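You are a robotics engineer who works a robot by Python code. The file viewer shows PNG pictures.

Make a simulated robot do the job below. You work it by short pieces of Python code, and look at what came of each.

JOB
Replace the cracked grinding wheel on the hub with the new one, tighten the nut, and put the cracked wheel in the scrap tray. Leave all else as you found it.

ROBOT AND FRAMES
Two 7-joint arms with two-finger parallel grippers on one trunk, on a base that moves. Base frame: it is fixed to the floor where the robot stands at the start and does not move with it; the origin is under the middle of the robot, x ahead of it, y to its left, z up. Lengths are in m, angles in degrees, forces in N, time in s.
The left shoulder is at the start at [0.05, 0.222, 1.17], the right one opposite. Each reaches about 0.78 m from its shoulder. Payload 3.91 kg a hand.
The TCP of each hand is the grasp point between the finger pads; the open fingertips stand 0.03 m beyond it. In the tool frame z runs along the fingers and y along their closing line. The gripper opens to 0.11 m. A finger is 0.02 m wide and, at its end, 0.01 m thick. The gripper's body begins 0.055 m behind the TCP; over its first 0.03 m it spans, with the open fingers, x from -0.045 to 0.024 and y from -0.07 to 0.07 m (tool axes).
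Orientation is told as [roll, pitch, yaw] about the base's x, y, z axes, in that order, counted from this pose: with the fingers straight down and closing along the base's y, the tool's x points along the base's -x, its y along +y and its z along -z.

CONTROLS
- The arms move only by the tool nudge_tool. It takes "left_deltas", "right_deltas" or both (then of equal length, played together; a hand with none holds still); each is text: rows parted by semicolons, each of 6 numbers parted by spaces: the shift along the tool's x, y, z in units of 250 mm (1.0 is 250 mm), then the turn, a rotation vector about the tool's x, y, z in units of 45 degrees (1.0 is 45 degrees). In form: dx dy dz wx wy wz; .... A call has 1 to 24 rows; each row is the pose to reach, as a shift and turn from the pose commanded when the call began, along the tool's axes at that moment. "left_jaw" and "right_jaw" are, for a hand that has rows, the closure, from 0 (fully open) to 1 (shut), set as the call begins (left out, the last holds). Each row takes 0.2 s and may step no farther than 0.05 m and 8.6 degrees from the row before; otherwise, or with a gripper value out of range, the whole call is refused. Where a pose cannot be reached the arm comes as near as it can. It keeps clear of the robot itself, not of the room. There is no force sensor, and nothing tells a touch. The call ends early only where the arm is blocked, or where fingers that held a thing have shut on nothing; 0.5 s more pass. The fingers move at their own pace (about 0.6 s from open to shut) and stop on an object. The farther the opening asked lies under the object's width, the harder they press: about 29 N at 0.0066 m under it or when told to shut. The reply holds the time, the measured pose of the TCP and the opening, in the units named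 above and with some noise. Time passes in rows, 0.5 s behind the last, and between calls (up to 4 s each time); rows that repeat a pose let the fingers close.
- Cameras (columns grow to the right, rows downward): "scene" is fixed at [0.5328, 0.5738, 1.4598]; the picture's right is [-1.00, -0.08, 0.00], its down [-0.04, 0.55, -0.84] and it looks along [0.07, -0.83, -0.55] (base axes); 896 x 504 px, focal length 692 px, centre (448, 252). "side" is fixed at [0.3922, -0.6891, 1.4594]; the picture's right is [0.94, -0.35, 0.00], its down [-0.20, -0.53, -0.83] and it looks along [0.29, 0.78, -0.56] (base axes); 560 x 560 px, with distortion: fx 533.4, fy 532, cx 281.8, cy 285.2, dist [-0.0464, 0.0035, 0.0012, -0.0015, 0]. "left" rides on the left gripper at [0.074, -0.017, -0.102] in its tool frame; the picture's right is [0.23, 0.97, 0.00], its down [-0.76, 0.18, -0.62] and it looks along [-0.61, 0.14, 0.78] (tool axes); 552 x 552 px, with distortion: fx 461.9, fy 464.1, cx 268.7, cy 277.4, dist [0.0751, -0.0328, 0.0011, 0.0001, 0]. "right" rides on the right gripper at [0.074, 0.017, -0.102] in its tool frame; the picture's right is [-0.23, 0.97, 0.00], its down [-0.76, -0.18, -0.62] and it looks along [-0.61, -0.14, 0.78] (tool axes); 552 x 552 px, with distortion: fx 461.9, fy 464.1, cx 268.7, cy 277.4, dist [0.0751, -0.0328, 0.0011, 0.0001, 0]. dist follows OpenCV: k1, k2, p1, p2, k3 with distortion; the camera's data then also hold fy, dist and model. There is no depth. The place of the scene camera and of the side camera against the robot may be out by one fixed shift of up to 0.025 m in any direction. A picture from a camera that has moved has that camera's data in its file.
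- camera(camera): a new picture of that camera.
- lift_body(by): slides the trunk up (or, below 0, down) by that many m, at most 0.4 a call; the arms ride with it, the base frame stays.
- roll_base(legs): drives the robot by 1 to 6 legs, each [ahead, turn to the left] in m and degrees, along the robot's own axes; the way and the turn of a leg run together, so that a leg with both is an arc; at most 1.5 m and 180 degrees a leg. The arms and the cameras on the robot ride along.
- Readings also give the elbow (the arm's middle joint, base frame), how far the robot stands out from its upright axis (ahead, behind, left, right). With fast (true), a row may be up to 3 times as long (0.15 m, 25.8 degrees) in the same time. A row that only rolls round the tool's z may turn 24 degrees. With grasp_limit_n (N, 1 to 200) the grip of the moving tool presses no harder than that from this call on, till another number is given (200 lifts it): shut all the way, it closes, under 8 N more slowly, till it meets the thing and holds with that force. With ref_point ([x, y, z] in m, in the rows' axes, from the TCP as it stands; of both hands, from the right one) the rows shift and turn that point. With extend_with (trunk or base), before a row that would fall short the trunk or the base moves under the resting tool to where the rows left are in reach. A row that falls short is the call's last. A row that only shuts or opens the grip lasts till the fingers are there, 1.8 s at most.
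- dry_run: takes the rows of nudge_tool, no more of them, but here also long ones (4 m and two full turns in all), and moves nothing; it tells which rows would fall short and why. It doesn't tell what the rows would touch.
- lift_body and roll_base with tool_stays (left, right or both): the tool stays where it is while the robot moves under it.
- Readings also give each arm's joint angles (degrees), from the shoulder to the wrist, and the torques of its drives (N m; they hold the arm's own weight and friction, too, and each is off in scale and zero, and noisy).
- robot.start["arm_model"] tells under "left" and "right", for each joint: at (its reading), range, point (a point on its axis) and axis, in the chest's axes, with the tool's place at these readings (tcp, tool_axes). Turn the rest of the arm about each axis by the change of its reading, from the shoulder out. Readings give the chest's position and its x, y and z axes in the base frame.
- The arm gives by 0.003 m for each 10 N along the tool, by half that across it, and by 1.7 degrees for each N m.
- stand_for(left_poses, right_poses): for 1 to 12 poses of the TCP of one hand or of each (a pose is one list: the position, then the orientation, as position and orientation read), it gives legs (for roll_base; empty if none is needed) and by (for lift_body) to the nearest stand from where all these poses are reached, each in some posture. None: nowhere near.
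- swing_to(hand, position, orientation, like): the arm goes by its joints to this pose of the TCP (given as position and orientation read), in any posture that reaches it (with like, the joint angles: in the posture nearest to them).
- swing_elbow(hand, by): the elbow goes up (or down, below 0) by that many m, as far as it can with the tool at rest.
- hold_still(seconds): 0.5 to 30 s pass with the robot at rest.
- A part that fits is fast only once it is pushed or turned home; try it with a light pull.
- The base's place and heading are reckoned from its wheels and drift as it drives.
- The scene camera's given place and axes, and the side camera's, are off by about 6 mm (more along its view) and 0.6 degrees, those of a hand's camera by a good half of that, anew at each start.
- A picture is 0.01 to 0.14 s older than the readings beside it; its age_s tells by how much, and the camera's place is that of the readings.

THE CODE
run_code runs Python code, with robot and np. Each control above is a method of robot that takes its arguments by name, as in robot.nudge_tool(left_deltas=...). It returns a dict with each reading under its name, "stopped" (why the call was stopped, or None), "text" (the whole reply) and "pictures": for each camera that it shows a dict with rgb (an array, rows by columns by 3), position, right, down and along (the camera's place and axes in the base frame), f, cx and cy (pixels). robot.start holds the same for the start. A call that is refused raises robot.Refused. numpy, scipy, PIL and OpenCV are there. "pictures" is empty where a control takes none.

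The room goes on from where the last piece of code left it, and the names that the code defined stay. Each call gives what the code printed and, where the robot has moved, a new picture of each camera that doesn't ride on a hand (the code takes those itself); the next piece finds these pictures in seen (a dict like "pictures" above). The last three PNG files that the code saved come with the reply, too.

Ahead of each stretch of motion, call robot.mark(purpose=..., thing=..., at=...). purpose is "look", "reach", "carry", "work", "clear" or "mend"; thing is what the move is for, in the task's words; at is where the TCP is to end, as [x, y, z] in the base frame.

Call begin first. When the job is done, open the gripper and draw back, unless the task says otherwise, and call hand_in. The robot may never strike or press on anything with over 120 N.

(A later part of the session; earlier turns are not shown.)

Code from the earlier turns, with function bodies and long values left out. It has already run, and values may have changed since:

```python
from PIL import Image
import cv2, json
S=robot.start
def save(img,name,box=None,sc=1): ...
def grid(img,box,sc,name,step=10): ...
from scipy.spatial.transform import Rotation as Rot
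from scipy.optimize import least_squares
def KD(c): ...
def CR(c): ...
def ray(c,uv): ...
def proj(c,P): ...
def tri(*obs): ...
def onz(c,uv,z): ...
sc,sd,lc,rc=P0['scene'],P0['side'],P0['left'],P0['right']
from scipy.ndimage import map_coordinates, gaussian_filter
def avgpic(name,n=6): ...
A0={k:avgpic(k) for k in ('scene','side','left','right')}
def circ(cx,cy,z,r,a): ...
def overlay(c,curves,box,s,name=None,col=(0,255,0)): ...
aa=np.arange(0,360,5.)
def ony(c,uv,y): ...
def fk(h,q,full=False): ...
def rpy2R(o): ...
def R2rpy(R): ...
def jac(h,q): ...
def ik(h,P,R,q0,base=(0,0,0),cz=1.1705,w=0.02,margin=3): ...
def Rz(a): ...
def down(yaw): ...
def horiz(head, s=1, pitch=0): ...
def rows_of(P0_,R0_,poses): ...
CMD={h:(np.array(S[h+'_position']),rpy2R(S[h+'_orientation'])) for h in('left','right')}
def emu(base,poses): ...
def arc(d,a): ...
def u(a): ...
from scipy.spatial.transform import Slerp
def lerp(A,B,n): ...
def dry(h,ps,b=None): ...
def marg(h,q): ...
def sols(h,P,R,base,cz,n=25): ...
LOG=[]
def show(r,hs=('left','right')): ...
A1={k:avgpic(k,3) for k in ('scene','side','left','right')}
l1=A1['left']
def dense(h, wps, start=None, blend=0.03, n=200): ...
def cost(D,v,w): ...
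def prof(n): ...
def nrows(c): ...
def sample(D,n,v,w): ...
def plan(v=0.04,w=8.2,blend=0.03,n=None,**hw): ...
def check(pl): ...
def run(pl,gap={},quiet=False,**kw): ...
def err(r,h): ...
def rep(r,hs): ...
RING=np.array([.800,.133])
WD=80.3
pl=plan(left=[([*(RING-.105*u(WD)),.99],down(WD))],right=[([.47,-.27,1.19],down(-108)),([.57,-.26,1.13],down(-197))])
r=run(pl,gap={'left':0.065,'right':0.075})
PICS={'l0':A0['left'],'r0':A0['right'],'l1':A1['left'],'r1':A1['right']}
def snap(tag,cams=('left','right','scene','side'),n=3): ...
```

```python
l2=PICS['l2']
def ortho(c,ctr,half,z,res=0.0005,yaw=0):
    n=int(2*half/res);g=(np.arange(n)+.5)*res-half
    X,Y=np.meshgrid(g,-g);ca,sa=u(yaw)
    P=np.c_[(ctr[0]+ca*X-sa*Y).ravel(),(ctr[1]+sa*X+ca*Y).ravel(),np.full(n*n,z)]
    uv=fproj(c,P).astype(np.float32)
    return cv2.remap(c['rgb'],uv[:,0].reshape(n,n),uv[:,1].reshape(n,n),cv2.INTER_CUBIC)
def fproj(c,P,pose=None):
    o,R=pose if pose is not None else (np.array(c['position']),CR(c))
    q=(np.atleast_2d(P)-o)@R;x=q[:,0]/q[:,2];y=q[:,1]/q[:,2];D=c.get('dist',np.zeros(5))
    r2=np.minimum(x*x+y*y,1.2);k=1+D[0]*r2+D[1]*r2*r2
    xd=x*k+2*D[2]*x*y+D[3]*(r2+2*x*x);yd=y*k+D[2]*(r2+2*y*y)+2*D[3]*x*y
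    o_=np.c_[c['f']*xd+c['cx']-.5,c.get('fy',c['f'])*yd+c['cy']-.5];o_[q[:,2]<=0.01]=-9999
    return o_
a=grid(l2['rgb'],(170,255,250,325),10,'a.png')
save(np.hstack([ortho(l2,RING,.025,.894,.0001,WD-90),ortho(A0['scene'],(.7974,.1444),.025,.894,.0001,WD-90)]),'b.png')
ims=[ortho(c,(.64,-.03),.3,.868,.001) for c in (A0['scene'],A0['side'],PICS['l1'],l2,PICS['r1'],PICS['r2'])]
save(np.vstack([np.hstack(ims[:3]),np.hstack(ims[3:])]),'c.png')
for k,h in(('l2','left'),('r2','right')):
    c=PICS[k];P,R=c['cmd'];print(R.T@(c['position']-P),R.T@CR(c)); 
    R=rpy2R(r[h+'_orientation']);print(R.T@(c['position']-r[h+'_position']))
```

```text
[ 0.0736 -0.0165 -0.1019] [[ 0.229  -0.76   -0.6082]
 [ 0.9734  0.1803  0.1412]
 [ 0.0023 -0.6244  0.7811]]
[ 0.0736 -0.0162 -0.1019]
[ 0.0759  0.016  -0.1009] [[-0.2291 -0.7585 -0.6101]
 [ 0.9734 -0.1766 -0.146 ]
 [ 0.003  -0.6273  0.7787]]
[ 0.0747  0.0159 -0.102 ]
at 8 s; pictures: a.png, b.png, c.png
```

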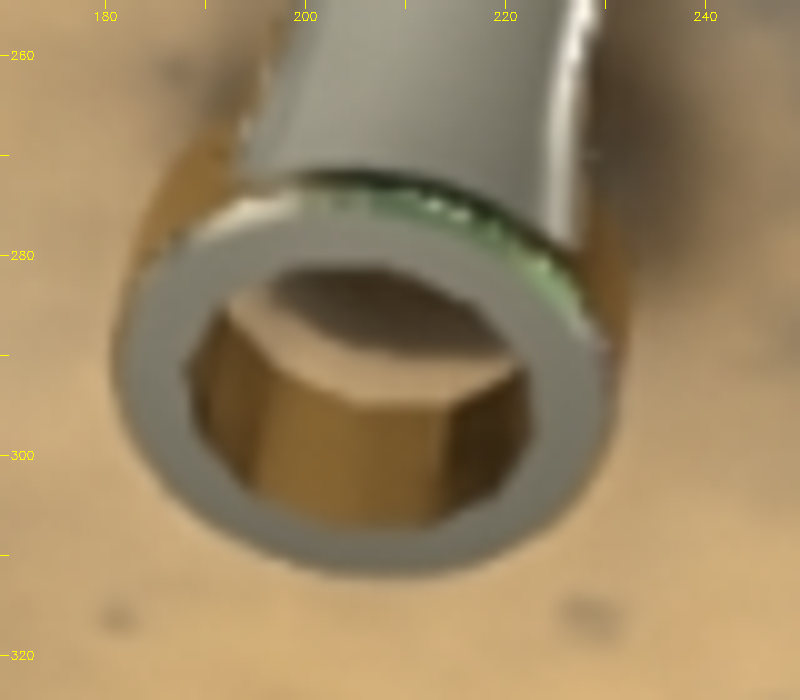

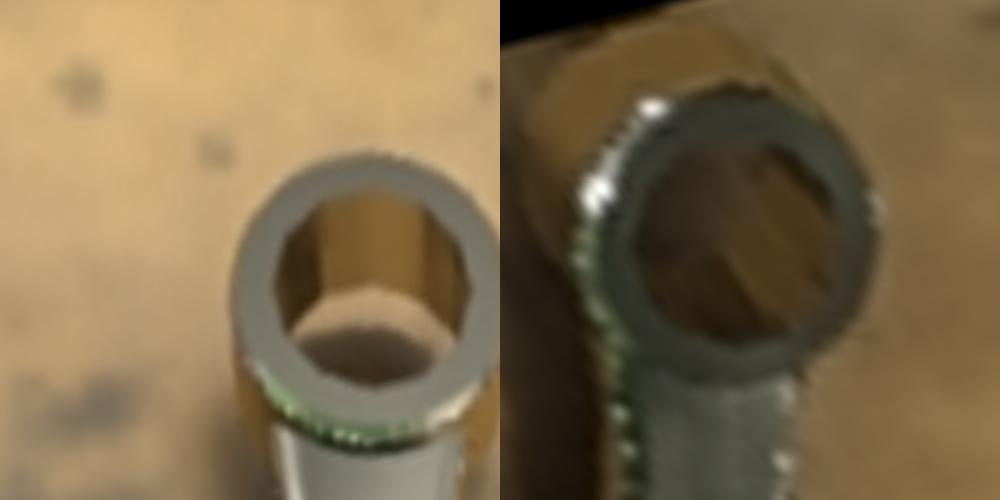

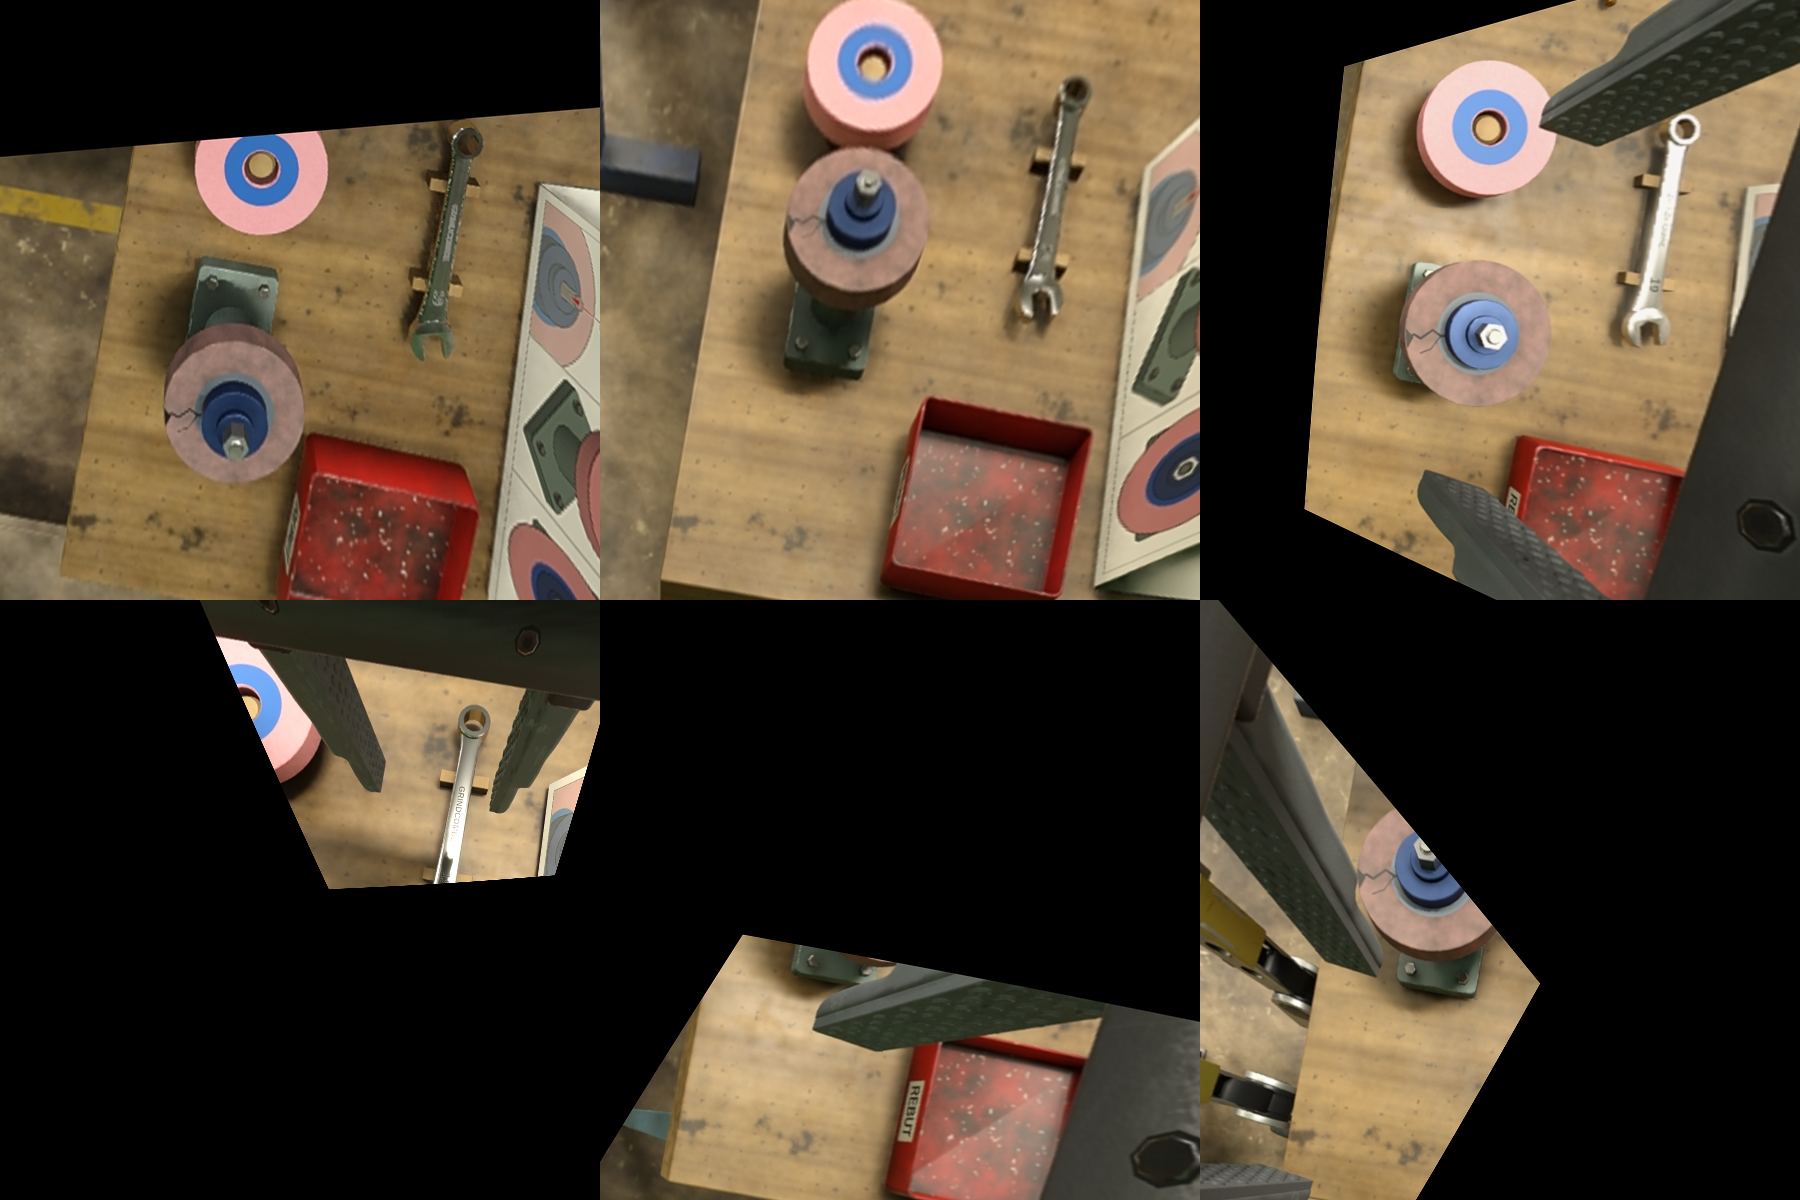

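```python
PICS['c0']=A0['scene'];PICS['s0']=A0['side']
def orth(M):
    a,_,b=np.linalg.svd(M);return a@b
HE={'l':(np.array([.0745,-.0173,-.102]),orth(np.array([[.2286,.9735,0],[-.761,.1787,-.6237],[-.6072,.1426,.7817]]).T)),
    'r':(np.array([.0745,.0173,-.102]),orth(np.array([[-.2286,.9735,0],[-.761,-.1787,-.6237],[-.6072,-.1426,.7817]]).T))}
HE['l']=(np.array([.074,-.017,-.102]),HE['l'][1]);HE['r']=(np.array([.074,.017,-.102]),HE['r'][1])
HN={'l':'left','r':'right'}
PICS['l1']['log']=1;PICS['r1']['log']=1
def toolpose(k):
    c=PICS[k]
    if 'tool' not in c:
        t,R=HE[k[0]];Rt=CR(c)@R.T;P=c['position']-Rt@t
        rd=LOG[c['log']] if 'log' in c else S;h=HN[k[0]]
        c['tool']=((P+rd[h+'_position'])/2,orth(Rt*1.3+rpy2R(rd[h+'_orientation'])))
    return c['tool']
PAR={'c':np.zeros(6),'s':np.zeros(6),'l':np.zeros(6),'r':np.zeros(6),'b':np.zeros(3),'zt':np.array([.866]),
     'H':np.array([.576,-.055]),'N':np.array([.605,.127]),'zo':np.array([.947]),'zn':np.array([.911]),'rw':np.array([.061]),'rl':np.array([.034])}
PAR['c'][:2]=PAR['s'][:2]=PAR['b'][:2]=[.006,-.007]
d2r=np.pi/180
SIG={'c':np.r_[[.015]*3,[.8*d2r]*3],'s':np.r_[[.015]*3,[.8*d2r]*3],'l':np.r_[[.0025]*3,[.3*d2r]*3],'r':np.r_[[.0025]*3,[.3*d2r]*3],'b':np.array([.008,.008,1*d2r])}
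def RV(v): return cv2.Rodrigues(np.array(v,float))[0]
def tpose(k,par=None):
    par=par or PAR;P,R=toolpose(k);n=par.get('n'+k,np.zeros(6))
    P=P+n[:3];R=RV(n[3:])@R
    if k[1:]=='0':
        B=RV([0,0,par['b'][2]]);P=B@P+[*par['b'][:2],0];R=B@R
    return P,R
def pose(k,par=None):
    par=par or PAR;c=PICS[k];d=par[k[0]]
    if k[0] in 'cs': return c['position']+d[:3],RV(d[3:])@CR(c)
    P,R=tpose(k,par);t,Rc=HE[k[0]]
    return P+R@(t+d[:3]),R@RV(d[3:])@Rc
def PJ(k,P,par=None): return fproj(PICS[k],P,pose(k,par))
def und(k,uv):
    K,D=KD(PICS[k]);p=cv2.undistortPoints(np.array(uv,float).reshape(-1,1,2)+.5,K,D).reshape(-1,2);return np.c_[p,np.ones(len(p))]
def bp(po,x,z):
    d=x@po[1].T;return po[0]+d*((z-po[0][2])/d[:,2])[:,None]
def BP(k,uv,z): return bp(pose(k),und(k,uv),z).squeeze()
def TRI(*obs):
    A=np.zeros((3,3));b=np.zeros(3);rs=[]
    for k,uv in obs:
        o,R=pose(k);d=R@und(k,uv)[0];d/=np.linalg.norm(d);M=np.eye(3)-np.outer(d,d);w={'c':1,'s':.5}.get(k[0],2);A+=w*M;b+=w*M@o;rs.append((o,M))
    p=np.linalg.solve(A,b);return p,[round(float(np.linalg.norm(M@(p-o)))*1000,1) for o,M in rs]
def ORT(k,ctr,half,z,res=.0005,yaw=0,img=None):
    n=int(round(2*half/res));g=(np.arange(n)+.5)*res-half
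    X,Y=np.meshgrid(g,-g);ca,sa=u(yaw)
    P=np.c_[(ctr[0]+ca*X-sa*Y).ravel(),(ctr[1]+sa*X+ca*Y).ravel(),np.full(n*n,z)]
    uv=PJ(k,P).astype(np.float32)
    return cv2.remap(PICS[k]['rgb'] if img is None else img,uv[:,0].reshape(n,n),uv[:,1].reshape(n,n),cv2.INTER_CUBIC),P.reshape(n,n,3)
def tabletex(k):
    im,P=ORT(k,(.66,0.02),.36,PAR['zt'][0],.001)
    hsv=cv2.cvtColor(cv2.GaussianBlur(im,(0,0),2),cv2.COLOR_RGB2HSV)
    m=(hsv[...,0]>=12)&(hsv[...,0]<=25)&(hsv[...,1]>45)&(hsv[...,2]>55)
    m&=(P[...,0]>.425+(P[...,1]+.315)*.175)&(P[...,1]>-.305-(P[...,0]-.41)*.175)
    m=cv2.morphologyEx(m.astype(np.uint8),cv2.MORPH_CLOSE,np.ones((7,7)));m=cv2.erode(m,np.ones((9,9)))
    g=np.log(im[...,0].astype(np.float32)+im[...,1]+10)
    f=cv2.GaussianBlur(g,(0,0),1.3)-cv2.GaussianBlur(g*m,(0,0),4)/(cv2.GaussianBlur(m.astype(np.float32),(0,0),4)+1e-6)
    return (f*m).astype(np.float32),m,P
def match(keys,sr=14,w=13,thr=.72):
    T={k:tabletex(k) for k in keys};out=[]
    for i,a in enumerate(keys):
        fa,ma,P=T[a]
        for b in keys[i+1:]:
            fb,mb,_=T[b];mm=cv2.erode(ma&mb,np.ones((2*w-3,2*w-3)));e=w+sr+1;mm[:e]=0;mm[-e:]=0;mm[:,:e]=0;mm[:,-e:]=0
            if mm.sum()<50: continue
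            pts=cv2.goodFeaturesToTrack(fa,40,.02,16,mask=mm,blockSize=9)
            if pts is None: continue
            A=[];B=[]
            for x,y in pts.reshape(-1,2).astype(int):
                cc=cv2.matchTemplate(fb[y-w-sr:y+w+sr+1,x-w-sr:x+w+sr+1],fa[y-w:y+w+1,x-w:x+w+1],cv2.TM_CCOEFF_NORMED)
                j,i2=np.unravel_index(cc.argmax(),cc.shape)
                if cc.max()<thr or min(j,i2)==0 or max(j,i2)==2*sr: continue
                dx=(cc[j,i2-1]-cc[j,i2+1])/(2*(cc[j,i2-1]-2*cc[j,i2]+cc[j,i2+1]));dy=(cc[j-1,i2]-cc[j+1,i2])/(2*(cc[j-1,i2]-2*cc[j,i2]+cc[j+1,i2]))
                A.append(P[y,x]);B.append(P[y,x]+[(i2+dx-sr)*.001,-(j+dy-sr)*.001,0])
            if len(A)>=3: out.append((a,b,und(a,PJ(a,np.array(A))),und(b,PJ(b,np.array(B)))))
    return out
def edges(k,C,z,r,ang,sr=.003,minc=12,chan=None):
    # radial edge search on the plane z; returns undistorted rays
    img=gaussian_filter(PICS[k]['rgb'].astype(float),(.5,.5,0));t=np.linspace(-sr,sr,41);out=[]
    for a in ang:
        P=np.c_[C[0]+(r+t)*np.cos(a*d2r),C[1]+(r+t)*np.sin(a*d2r),np.full(41,z)];uv=PJ(k,P)
        if uv.min()<2 or uv[:,0].max()>img.shape[1]-3 or uv[:,1].max()>img.shape[0]-3: continue
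        v=np.array([map_coordinates(img[...,c],uv[:,::-1].T,order=1) for c in range(3)]).T
        st=np.linalg.norm(uv[1]-uv[0]);v=gaussian_filter(v,(max(.6/st,.5),0),mode='nearest')
        g=np.gradient(v,axis=0)/st;g=np.linalg.norm(g,axis=1) if chan is None else g@np.array(chan)
        i=g.argmax()
        if i<3 or i>37 or g[i]<minc: continue
        d=(g[i-1]-g[i+1])/(2*(g[i-1]-2*g[i]+g[i+1]));out.append(uv[i]+d*(uv[i+1]-uv[i]))
    return und(k,np.array(out)) if out else np.zeros((0,3))
EXTRA=[]
def bundle(M,E,PT=[]):
    ks=sorted({x for m in M for x in m[:2]}|{e[0] for e in E}|{k for p in PT for k,_ in p[1]})
    for k in ks:
        if k[0] in 'lr': PAR.setdefault('n'+k,np.zeros(6));SIG['n'+k]=np.r_[[.0004]*3,[.04*d2r]*3]
    for nm,ob in PT: PAR.setdefault(nm,TRI(*ob)[0])
    names=list(PAR);sz=np.cumsum([0]+[len(PAR[n]) for n in names])
    def un(x): return {n:x[sz[i]:sz[i+1]] for i,n in enumerate(names)}
    def f(x,parts=False):
        p=un(x);po={k:pose(k,p) for k in ks};rs=[]
        for a,b,xa,xb in M: rs.append(((bp(po[a],xa,p['zt'][0])-bp(po[b],xb,p['zt'][0]))[:,:2]/.0006).ravel())
        for k,x_,C,z,r in E: rs.append((np.linalg.norm(bp(po[k],x_,p[z][0])[:,:2]-p[C],axis=1)-p[r][0])/(.0007 if k[0] in 'cs' else .0005))
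        for nm,ob in PT: rs.append(np.concatenate([(fproj(PICS[k],p[nm],po[k])[0]-uv)/.7 for k,uv in ob]))
        if parts: return rs
        r_=np.concatenate(rs);r_=np.sign(r_)*np.sqrt(2*np.log1p(r_**2/2))
        return np.concatenate([r_]+[p[n]/SIG[n] for n in SIG]+[g(p) for g in EXTRA])
    x0=np.concatenate([PAR[n] for n in names])
    r_=least_squares(f,x0,x_scale=.001,max_nfev=40);PAR.update(un(r_.x))
    sdv=un(np.sqrt(np.diag(np.linalg.pinv(r_.jac.T@r_.jac))))
    return f(r_.x,True),sdv
KEYS=['c0','s0','l0','r0','l1','r1','l2','r2']
M=match(KEYS,sr=18);rs,sdv=bundle(M,[])
M=match(KEYS,sr=4,thr=.65);rs,sdv=bundle(M,[])
for m,x in zip(M,rs): print(m[0],m[1],len(m[2]),round(np.median(abs(x))*.6,2))
for n in PAR: print(n,PAR[n],sdv[n])
```

```text
code15:109: RuntimeWarning: invalid value encountered in sqrt
  sdv=un(np.sqrt(np.diag(np.linalg.pinv(r_.jac.T@r_.jac))))
c0 s0 36 0.07
c0 l0 7 0.05
c0 r0 38 0.06
c0 l1 38 0.07
c0 r1 35 0.1
c0 l2 12 0.29
c0 r2 22 0.04
s0 l0 16 0.17
s0 r0 40 0.09
s0 l1 32 0.12
s0 r1 36 0.09
s0 l2 19 0.19
s0 r2 40 0.06
l0 l1 26 0.13
r0 l1 40 0.08
r0 r1 39 0.08
r0 r2 32 0.04
l1 r1 24 0.13
l1 l2 7 0.11
l1 r2 27 0.04
r1 r2 34 0.09
c [ 0.0168  0.0017 -0.0028 -0.0008  0.0064  0.0014] [0.0011 0.0008 0.002  0.0006 0.0007 0.0012]
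s [ 0.0091 -0.009  -0.0095  0.0004 -0.0019 -0.0027] [0.0008 0.0007 0.0019 0.0006 0.0006 0.0011]
l [ 0.0019 -0.0015 -0.0021 -0.0016 -0.0002 -0.0013] [0.0005 0.0005 0.0018 0.0011 0.001  0.0012]
r [-0.0031 -0.0029  0.0018  0.0046  0.0016 -0.0047] [0.0006 0.0007 0.0018 0.0014 0.0013 0.0013]
b [ 0.0003  0.0015 -0.005 ] [0.0005 0.0007 0.0009]
zt [0.8587] [0.0018]
H [-9.7415 46.8629] [ 0. nan]
N [-35.2733   7.3097] [nan nan]
zo [0.5541] [nan]
zn [-11.7566] [0.]
rw [-91.6412] [0.]
rl [-7.3914] [nan]
nl0 [ 0.0001 -0.0002  0.0001 -0.0003 -0.0002 -0.0001] [0.0004 0.0004 0.0003 0.0006 0.0007 0.0006]
nl1 [-0.      0.0002  0.0002  0.0003 -0.      0.0001] [0.0004 0.0004 0.0003 0.0006 0.0006 0.0006]
nl2 [-0.     -0.0001 -0.0002 -0.      0.0001 -0.    ] [0.0004 0.0004 0.0003 0.0007 0.0007 0.0006]
nr0 [-0.0001  0.0002 -0.0003  0.0004  0.0004  0.0002] [0.0004 0.0004 0.0003 0.0006 0.0006 0.0006]
nr1 [ 0.0001 -0.0002  0.0001 -0.0005 -0.0001 -0.    ] [0.0004 0.0004 0.0003 0.0006 0.0006 0.0006]
nr2 [-0.      0.0001  0.0002  0.0001  0.0001 -0.0001] [0.0004 0.0004 0.0003 0.0007 0.0007 0.0006]
at 8 s; pictures: none, as the robot has not moved
```

```python
nt=TRI(('c0',(461.3,310.5)),('s0',(245.2,304.7)),('l1',(241.8,195.8)));print(nt)
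nw=TRI(('c0',(419.5,476.7)),('s0',(230.7,273)),('l1',(445.5,173.5)));print(nw)
print(TRI(('c0',(488.5,329)),('s0',(225.5,323)),('l1',(236,146.5))))
PAR.update(H=nt[0][:2],N=nw[0][:2],zo=np.array([nt[0][2]-.026]),zn=nw[0][2:],rw=np.array([.061]),rl=np.array([.034]))
def OV(k,curves,box,s,name=None,col=(0,255,0)):
    a=grid(PICS[k]['rgb'],box,s,'/tmp/g.jpg').copy()
    for P in curves:
        for q in PJ(k,np.array(P)):
            if np.all(np.abs(q)<5000): cv2.circle(a,(int((q[0]+.5-box[0])*s),int((q[1]+.5-box[1])*s)),1,col,-1)
    if name: Image.fromarray(a).save(name)
    return a
def OVC(k,curves,P,hw,s,name=None):
    q=PJ(k,np.array(P))[0].astype(int);return OV(k,curves,(q[0]-hw,q[1]-hw,q[0]+hw,q[1]+hw),s,name)
def seg(a,b,n=12): return np.linspace(a,b,n)
def fingers(T,g,z0=-.03):
    o=[]
    for s in(1,-1):
        y=s*g/2;y2=s*(g/2+.01)
        for x in(.01,-.01): o+=[seg([x,y,.03],[x,y,z0],25),seg([x,y,.03],[x,y2,.03],5)]
        o+=[seg([.01,y,.03],[-.01,y,.03],9),seg([.01,y2,.03],[-.01,y2,.03],9)]
    return np.vstack(o)@T[1].T+T[0]
a=OV('l2',[fingers(tpose('l2'),.0653)],(20,130,500,380),3);b=OV('r2',[fingers(tpose('r2'),.0751)],(20,120,500,370),3)
save(np.vstack([a,b]),'a.png')
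FL=fingers(tpose('l2'),.0653);FR=fingers(tpose('r2'),.0751);F0=fingers(tpose('l0'),.11);F1=fingers(tpose('r0'),.11)
save(np.vstack([np.hstack([OVC('c2',[FL],FL.mean(0),55,5),OVC('s2',[FL],FL.mean(0),55,5),OVC('c0',[F0],F0.mean(0)-[0,0,.015],55,5)]),np.hstack([OVC('c2',[FR],FR.mean(0),55,5),OVC('s2',[FR],FR.mean(0),55,5),OVC('c0',[F1],F1.mean(0),55,5)])]),'b.png')
```

```text
(array([ 0.5833, -0.0554,  0.9633]), [0.1, 0.1, 0.0])
(array([0.6106, 0.133 , 0.9025]), [0.2, 0.4, 0.1])
(array([ 0.5509, -0.0571,  0.9374]), [0.4, 1.2, 0.3])
at 8 s; pictures: a.png, b.png
```

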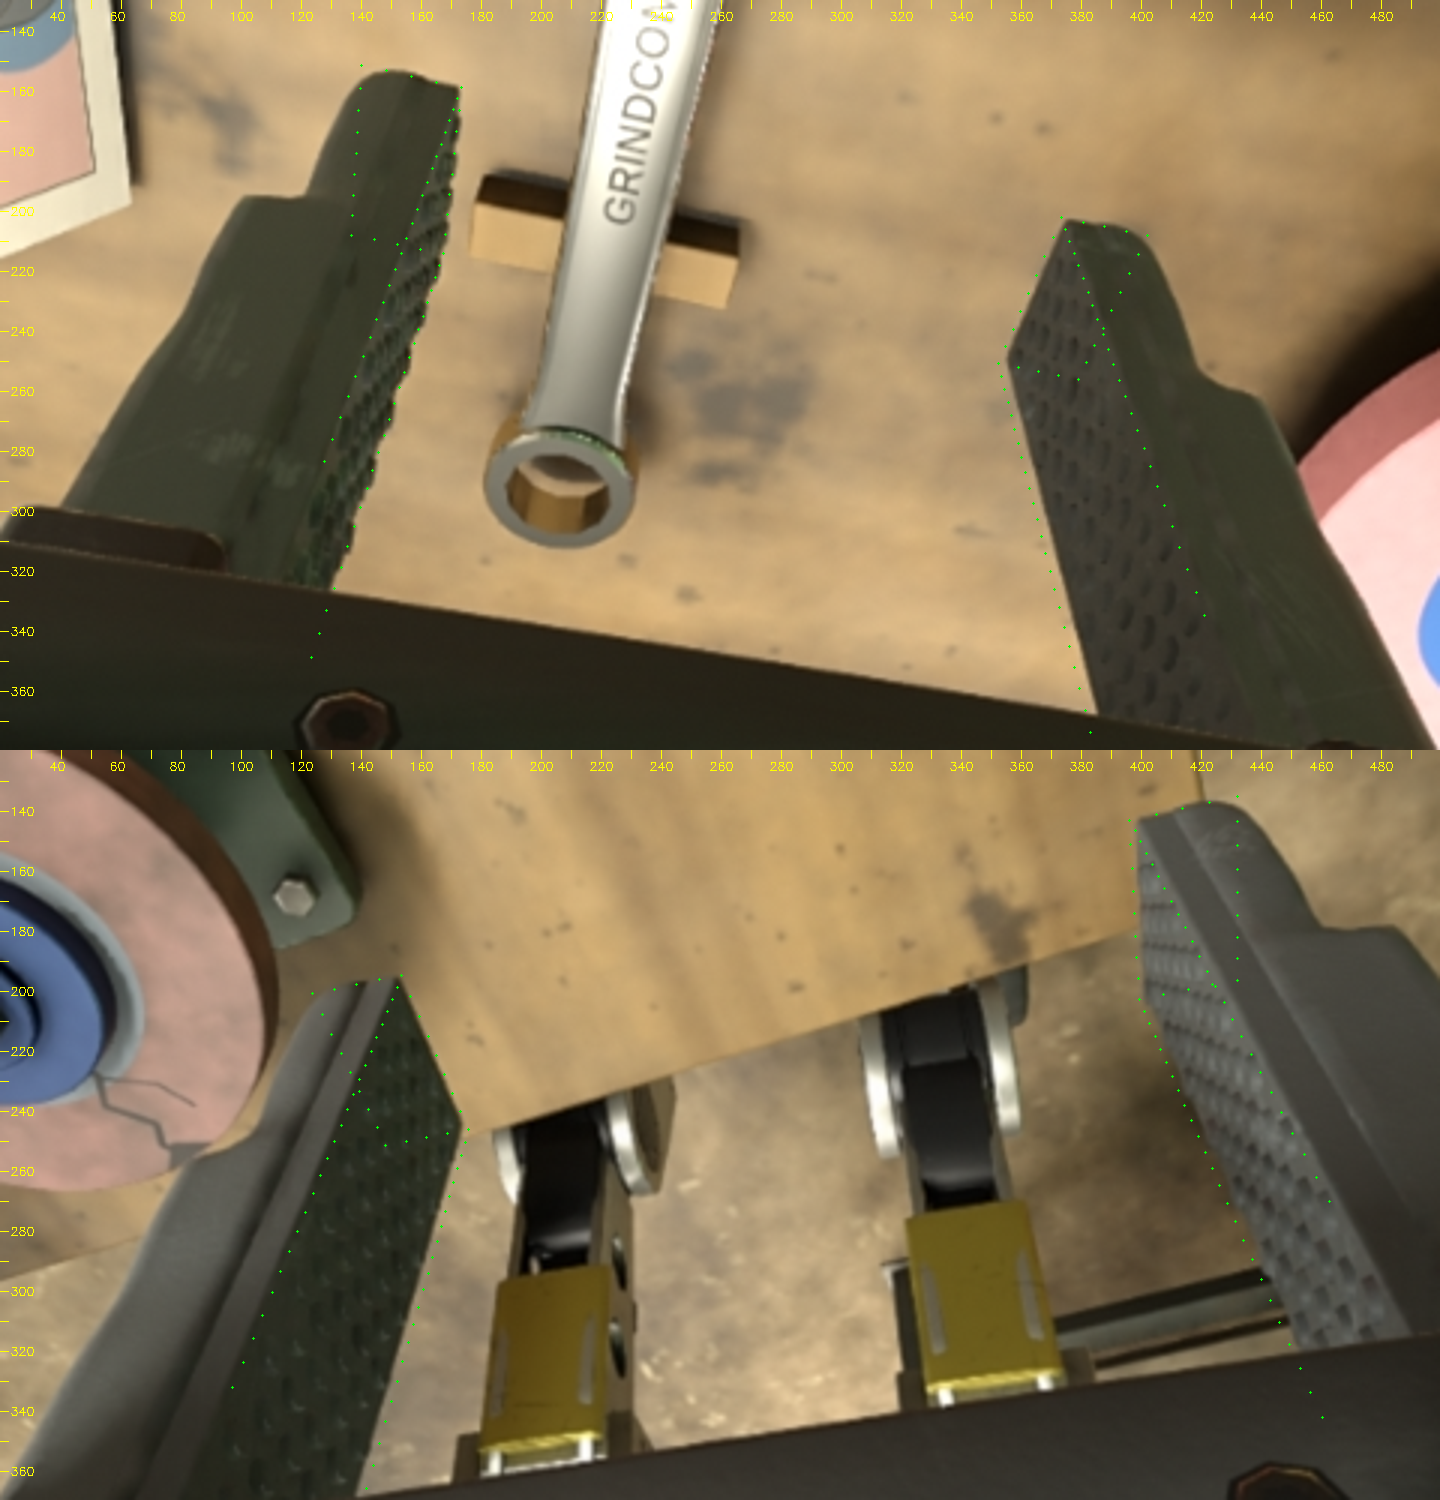

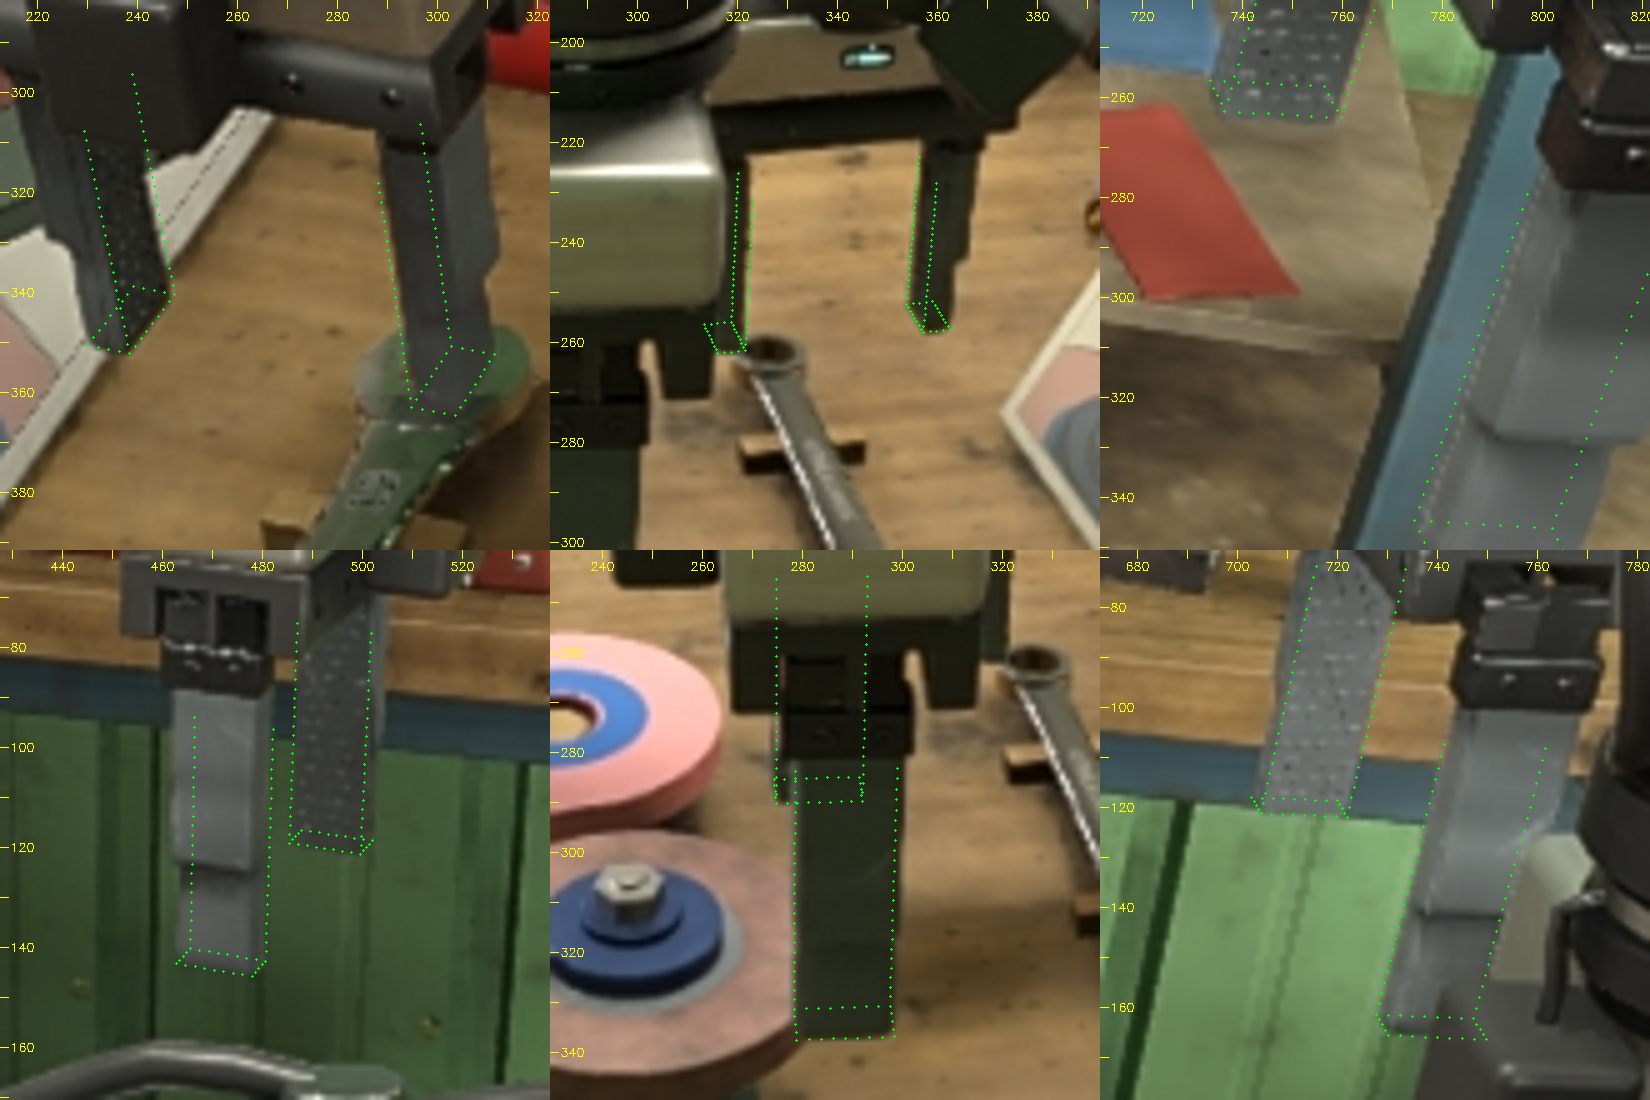

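```python
FT=[('l2',.0651,[(1,-1,(172.7,158.5)),(1,1,(375.5,202.5)),(-1,1,(355.3,249))]),('r2',.0750,[(1,-1,(152,195.7)),(-1,-1,(173.3,244.5)),(1,1,(398.3,142.5)),(-1,1,(400.5,203))])]
PAR['fw']=np.array([.0097,0])
def ft(p):
    o=[]
    for k,g,L_ in FT:
        P,R=tpose(k,p)
        for sx,sy,uv in L_: o.append((PJ(k,P+R@[sx*p['fw'][0],sy*(g/2+p['fw'][1]),.03],p)[0]-uv)/.8)
    return np.r_[np.concatenate(o),p['fw'][1]/.0003]
EXTRA=[ft]
ar=lambda a,b,s=8: np.arange(a,b,s)
def mkE(spec,sr=.003):
    E=[]
    for k,C,z,r,ang in spec:
        x=edges(k,PAR[C],PAR[z][0],PAR[r][0],ang,sr,minc=6)
        if len(x)>2:E.append((k,x,C,z,r))
    return E
SPEC=[('c0','H','zo','rw',ar(0,360)),('s0','H','zo','rw',ar(0,360)),('l1','H','zo','rw',ar(0,360)),('l1','H','zo','rl',ar(70,290)),('c0','H','zo','rl',ar(0,180)),('s0','H','zo','rl',ar(170,340)),('r2','H','zo','rw',ar(130,340)),('r2','H','zo','rl',ar(210,320)),('r0','H','zo','rw',ar(120,250)),('l0','H','zo','rw',ar(90,150)),
 ('c0','N','zn','rw',ar(180,360)),('c0','N','zn','rl',ar(120,420)),('s0','N','zn','rw',ar(0,360)),('s0','N','zn','rl',ar(0,360)),('l1','N','zn','rw',ar(30,340)),('l1','N','zn','rl',ar(0,360)),('l2','N','zn','rl',ar(-80,60)),('l2','N','zn','rw',ar(-80,-40)),('l0','N','zn','rl',ar(90,270)),('l0','N','zn','rw',ar(90,270))]
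for it in range(2):
    E=mkE(SPEC);M=match(KEYS,sr=3,thr=.7);rs,sdv=bundle(M,E)
print([(e[0],e[2],e[4],round(np.median(x)*.6,2),round(np.median(abs(x))*.6,2)) for e,x in zip(E,rs[len(M):])])
for n in PAR:
    if n[0]!='n':print(n,PAR[n],sdv[n])
rg_=TRI(('c0',(217.3,483)),('s0',(326.3,261.3)),('l1',(420.3,313.6)),('l2',(205.3,294.2)));print('ring',rg_)
print('block',TRI(('c0',(261.5,458.3)),('l2',(265.5,215.5)),('s0',(320.3,278.3))),TRI(('c0',(261.5,458.3)),('l2',(261,232.3)),('s0',(320.3,278.3))))
print('jaw',TRI(('c0',(311.5,346.5)),('s0',(355.8,328.5)),('l1',(248.5,299.3))),TRI(('c0',(294.5,346.5)),('s0',(365.5,326)),('l1',(251.5,310.7))))
ctr=rg_[0][:2]-.1*u(80)
ims=[ORT(k,ctr,.13,.879,.00025,-10)[0][:,380:660] for k in('c0','s0','l1','l2')]
save(np.hstack(ims),'a.png')
ims=[ORT(k,PAR['H'],.02,.9615,.0001)[0] for k in('c0','s0','l1','r2')]
save(np.hstack(ims),'b.png')
```

```text
[('c0', 'H', 'rw', np.float64(-0.02), np.float64(0.18)), ('s0', 'H', 'rw', np.float64(-0.01), np.float64(0.21)), ('l1', 'H', 'rw', np.float64(-0.19), np.float64(0.31)), ('l1', 'H', 'rl', np.float64(-0.19), np.float64(1.53)), ('c0', 'H', 'rl', np.float64(-0.07), np.float64(0.2)), ('s0', 'H', 'rl', np.float64(-0.2), np.float64(0.28)), ('r2', 'H', 'rw', np.float64(0.21), np.float64(0.26)), ('r2', 'H', 'rl', np.float64(-1.23), np.float64(1.23)), ('r0', 'H', 'rw', np.float64(0.14), np.float64(0.19)), ('l0', 'H', 'rw', np.float64(0.11), np.float64(0.11)), ('c0', 'N', 'rw', np.float64(-0.2), np.float64(0.2)), ('c0', 'N', 'rl', np.float64(0.1), np.float64(0.11)), ('s0', 'N', 'rw', np.float64(0.07), np.float64(0.16)), ('s0', 'N', 'rl', np.float64(-0.14), np.float64(0.19)), ('l1', 'N', 'rw', np.float64(-0.04), np.float64(0.18)), ('l1', 'N', 'rl', np.float64(0.29), np.float64(0.29)), ('l2', 'N', 'rl',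 np.float64(0.11), np.float64(0.11)), ('l0', 'N', 'rl', np.float64(-0.16), np.float64(0.18)), ('l0', 'N', 'rw', np.float64(0.18), np.float64(0.23))]
c [ 0.017   0.002  -0.004  -0.0013  0.0066  0.0015] [0.0009 0.0007 0.0009 0.0005 0.0005 0.001 ]
s [ 0.0093 -0.0091 -0.0107  0.0009 -0.002  -0.0025] [0.0007 0.0007 0.0009 0.0005 0.0005 0.001 ]
l [ 0.0012 -0.0019 -0.0019 -0.0022  0.001  -0.0019] [0.0003 0.0002 0.0005 0.0008 0.0008 0.0011]
r [-0.0035 -0.0029  0.0022  0.0046  0.0027 -0.0053] [0.0003 0.0002 0.0005 0.0008 0.0009 0.0011]
b [ 0.0002  0.0017 -0.0052] [0.0005 0.0006 0.0008]
zt [0.858] [0.0006]
H [ 0.5836 -0.055 ] [0.0002 0.0003]
N [0.6112 0.1326] [0.0003 0.0004]
zo [0.9354] [0.0006]
zn [0.9019] [0.0006]
rw [0.0623] [0.0001]
rl [0.0347] [0.0001]
fw [0.0097 0.0005] [0.0001 0.0001]
ring (array([0.8147, 0.1399, 0.8785]), [0.4, 1.5, 0.3, 0.1])
block (array([0.7824, 0.0926, 0.8657]), [4.1, 3.1, 8.0]) (array([0.7831, 0.0986, 0.8701]), [0.7, 0.5, 1.0])
jaw (array([ 0.7727, -0.074 ,  0.8771]), [0.1, 0.5, 0.1]) (array([ 0.7934, -0.0725,  0.876 ]), [1.0, 1.5, 0.1])
at 8 s; pictures: a.png, b.png
```

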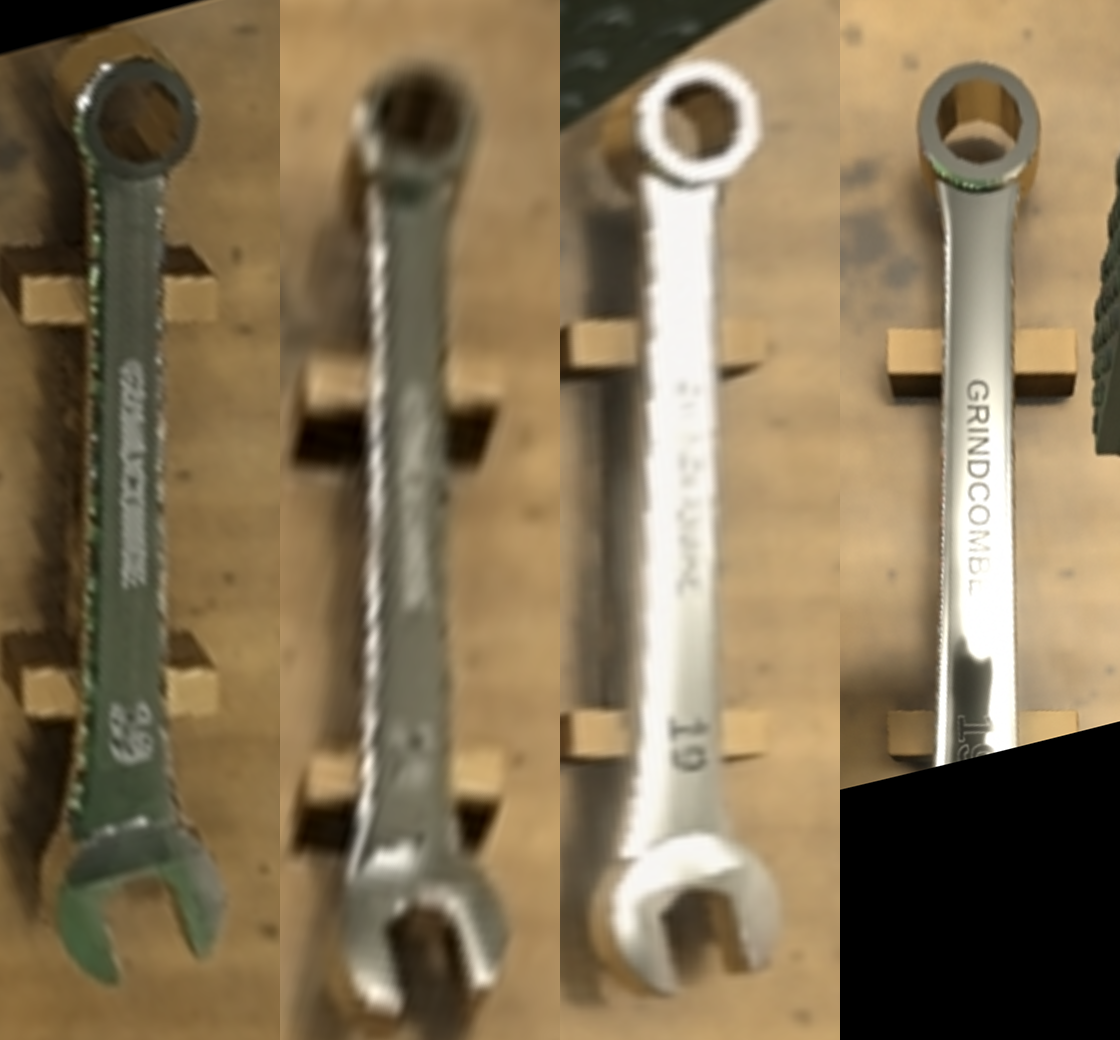

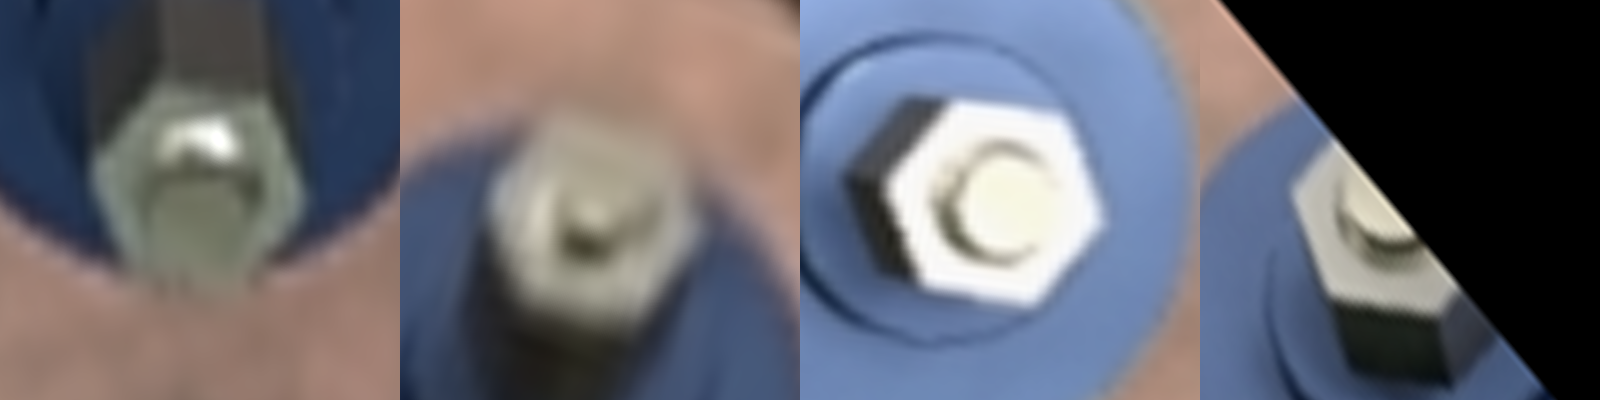

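```python
def ORG(k,ctr,half,z,res=.0001,yaw=0,curves=(),step=.005):
    a=ORT(k,ctr,half,z,res,yaw)[0].copy();n=a.shape[0]
    for t in np.arange(-int(half/step),int(half/step)+1)*step:
        X=int((t+half)/res);cv2.line(a,(X,0),(X,8),(255,255,0));cv2.line(a,(0,n-X),(8,n-X),(255,255,0))
        cv2.putText(a,'%d'%round(t*1000),(X-8,20),0,.35,(255,255,0));cv2.putText(a,'%d'%round(t*1000),(10,n-X+4),0,.35,(255,255,0))
    o=pose(k)[0]
    for P in curves:
        P=np.array(P);d=P-o;Q=o+d*((z-o[2])/d[:,2])[:,None];q=(Q[:,:2]-np.array(ctr)[:2])@Rz(yaw)[:2,:2]
        for x,y in q: cv2.circle(a,(int((x+half)/res),int((half-y)/res)),1,(255,0,0),-1)
    return a
def hexa(C,z,a0,af=.019,n=8):
    V=circ(C[0],C[1],z,af/np.sqrt(3),a0+np.arange(7)*60.);return np.vstack([seg(V[i],V[i+1],n) for i in range(6)])
RING=rg_[0][:2];WD=78.8
J=RING-.2*u(WD)
save(np.hstack([ORG(k,J,.028,.8768,yaw=WD-90+15) for k in('c0','s0','l1')]),'a.png')
ims=[]
for k in('c0','l1','l2'):
    cur=[seg([*(RING+s*.009*u(WD+90)),.8745],[*(J+s*.009*u(WD+90)),.8745],41) for s in(-1,0,1)]
    ims.append(ORG(k,RING-.08*u(WD),.1,.8745,.00018,WD-90,cur)[:,380:730])
save(np.hstack(ims),'b.png')
H=PAR['H'].copy();N=PAR['N'].copy()
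cur=[hexa(H,.9603,-8.5),hexa(H,.9497,-8.5),circ(*H,.9497,.0155,aa),circ(*H,.9455,.0155,aa),circ(*H,.9455,.029,aa),circ(*H,.9357,.029,aa)]
save(np.vstack([np.hstack([ORG(k,H,.04,.95,curves=cur) for k in kk]) for kk in(('c0','s0'),('l1','r2'))]),'c.png')
```

```text
at 8 s; pictures: a.png, b.png, c.png
```

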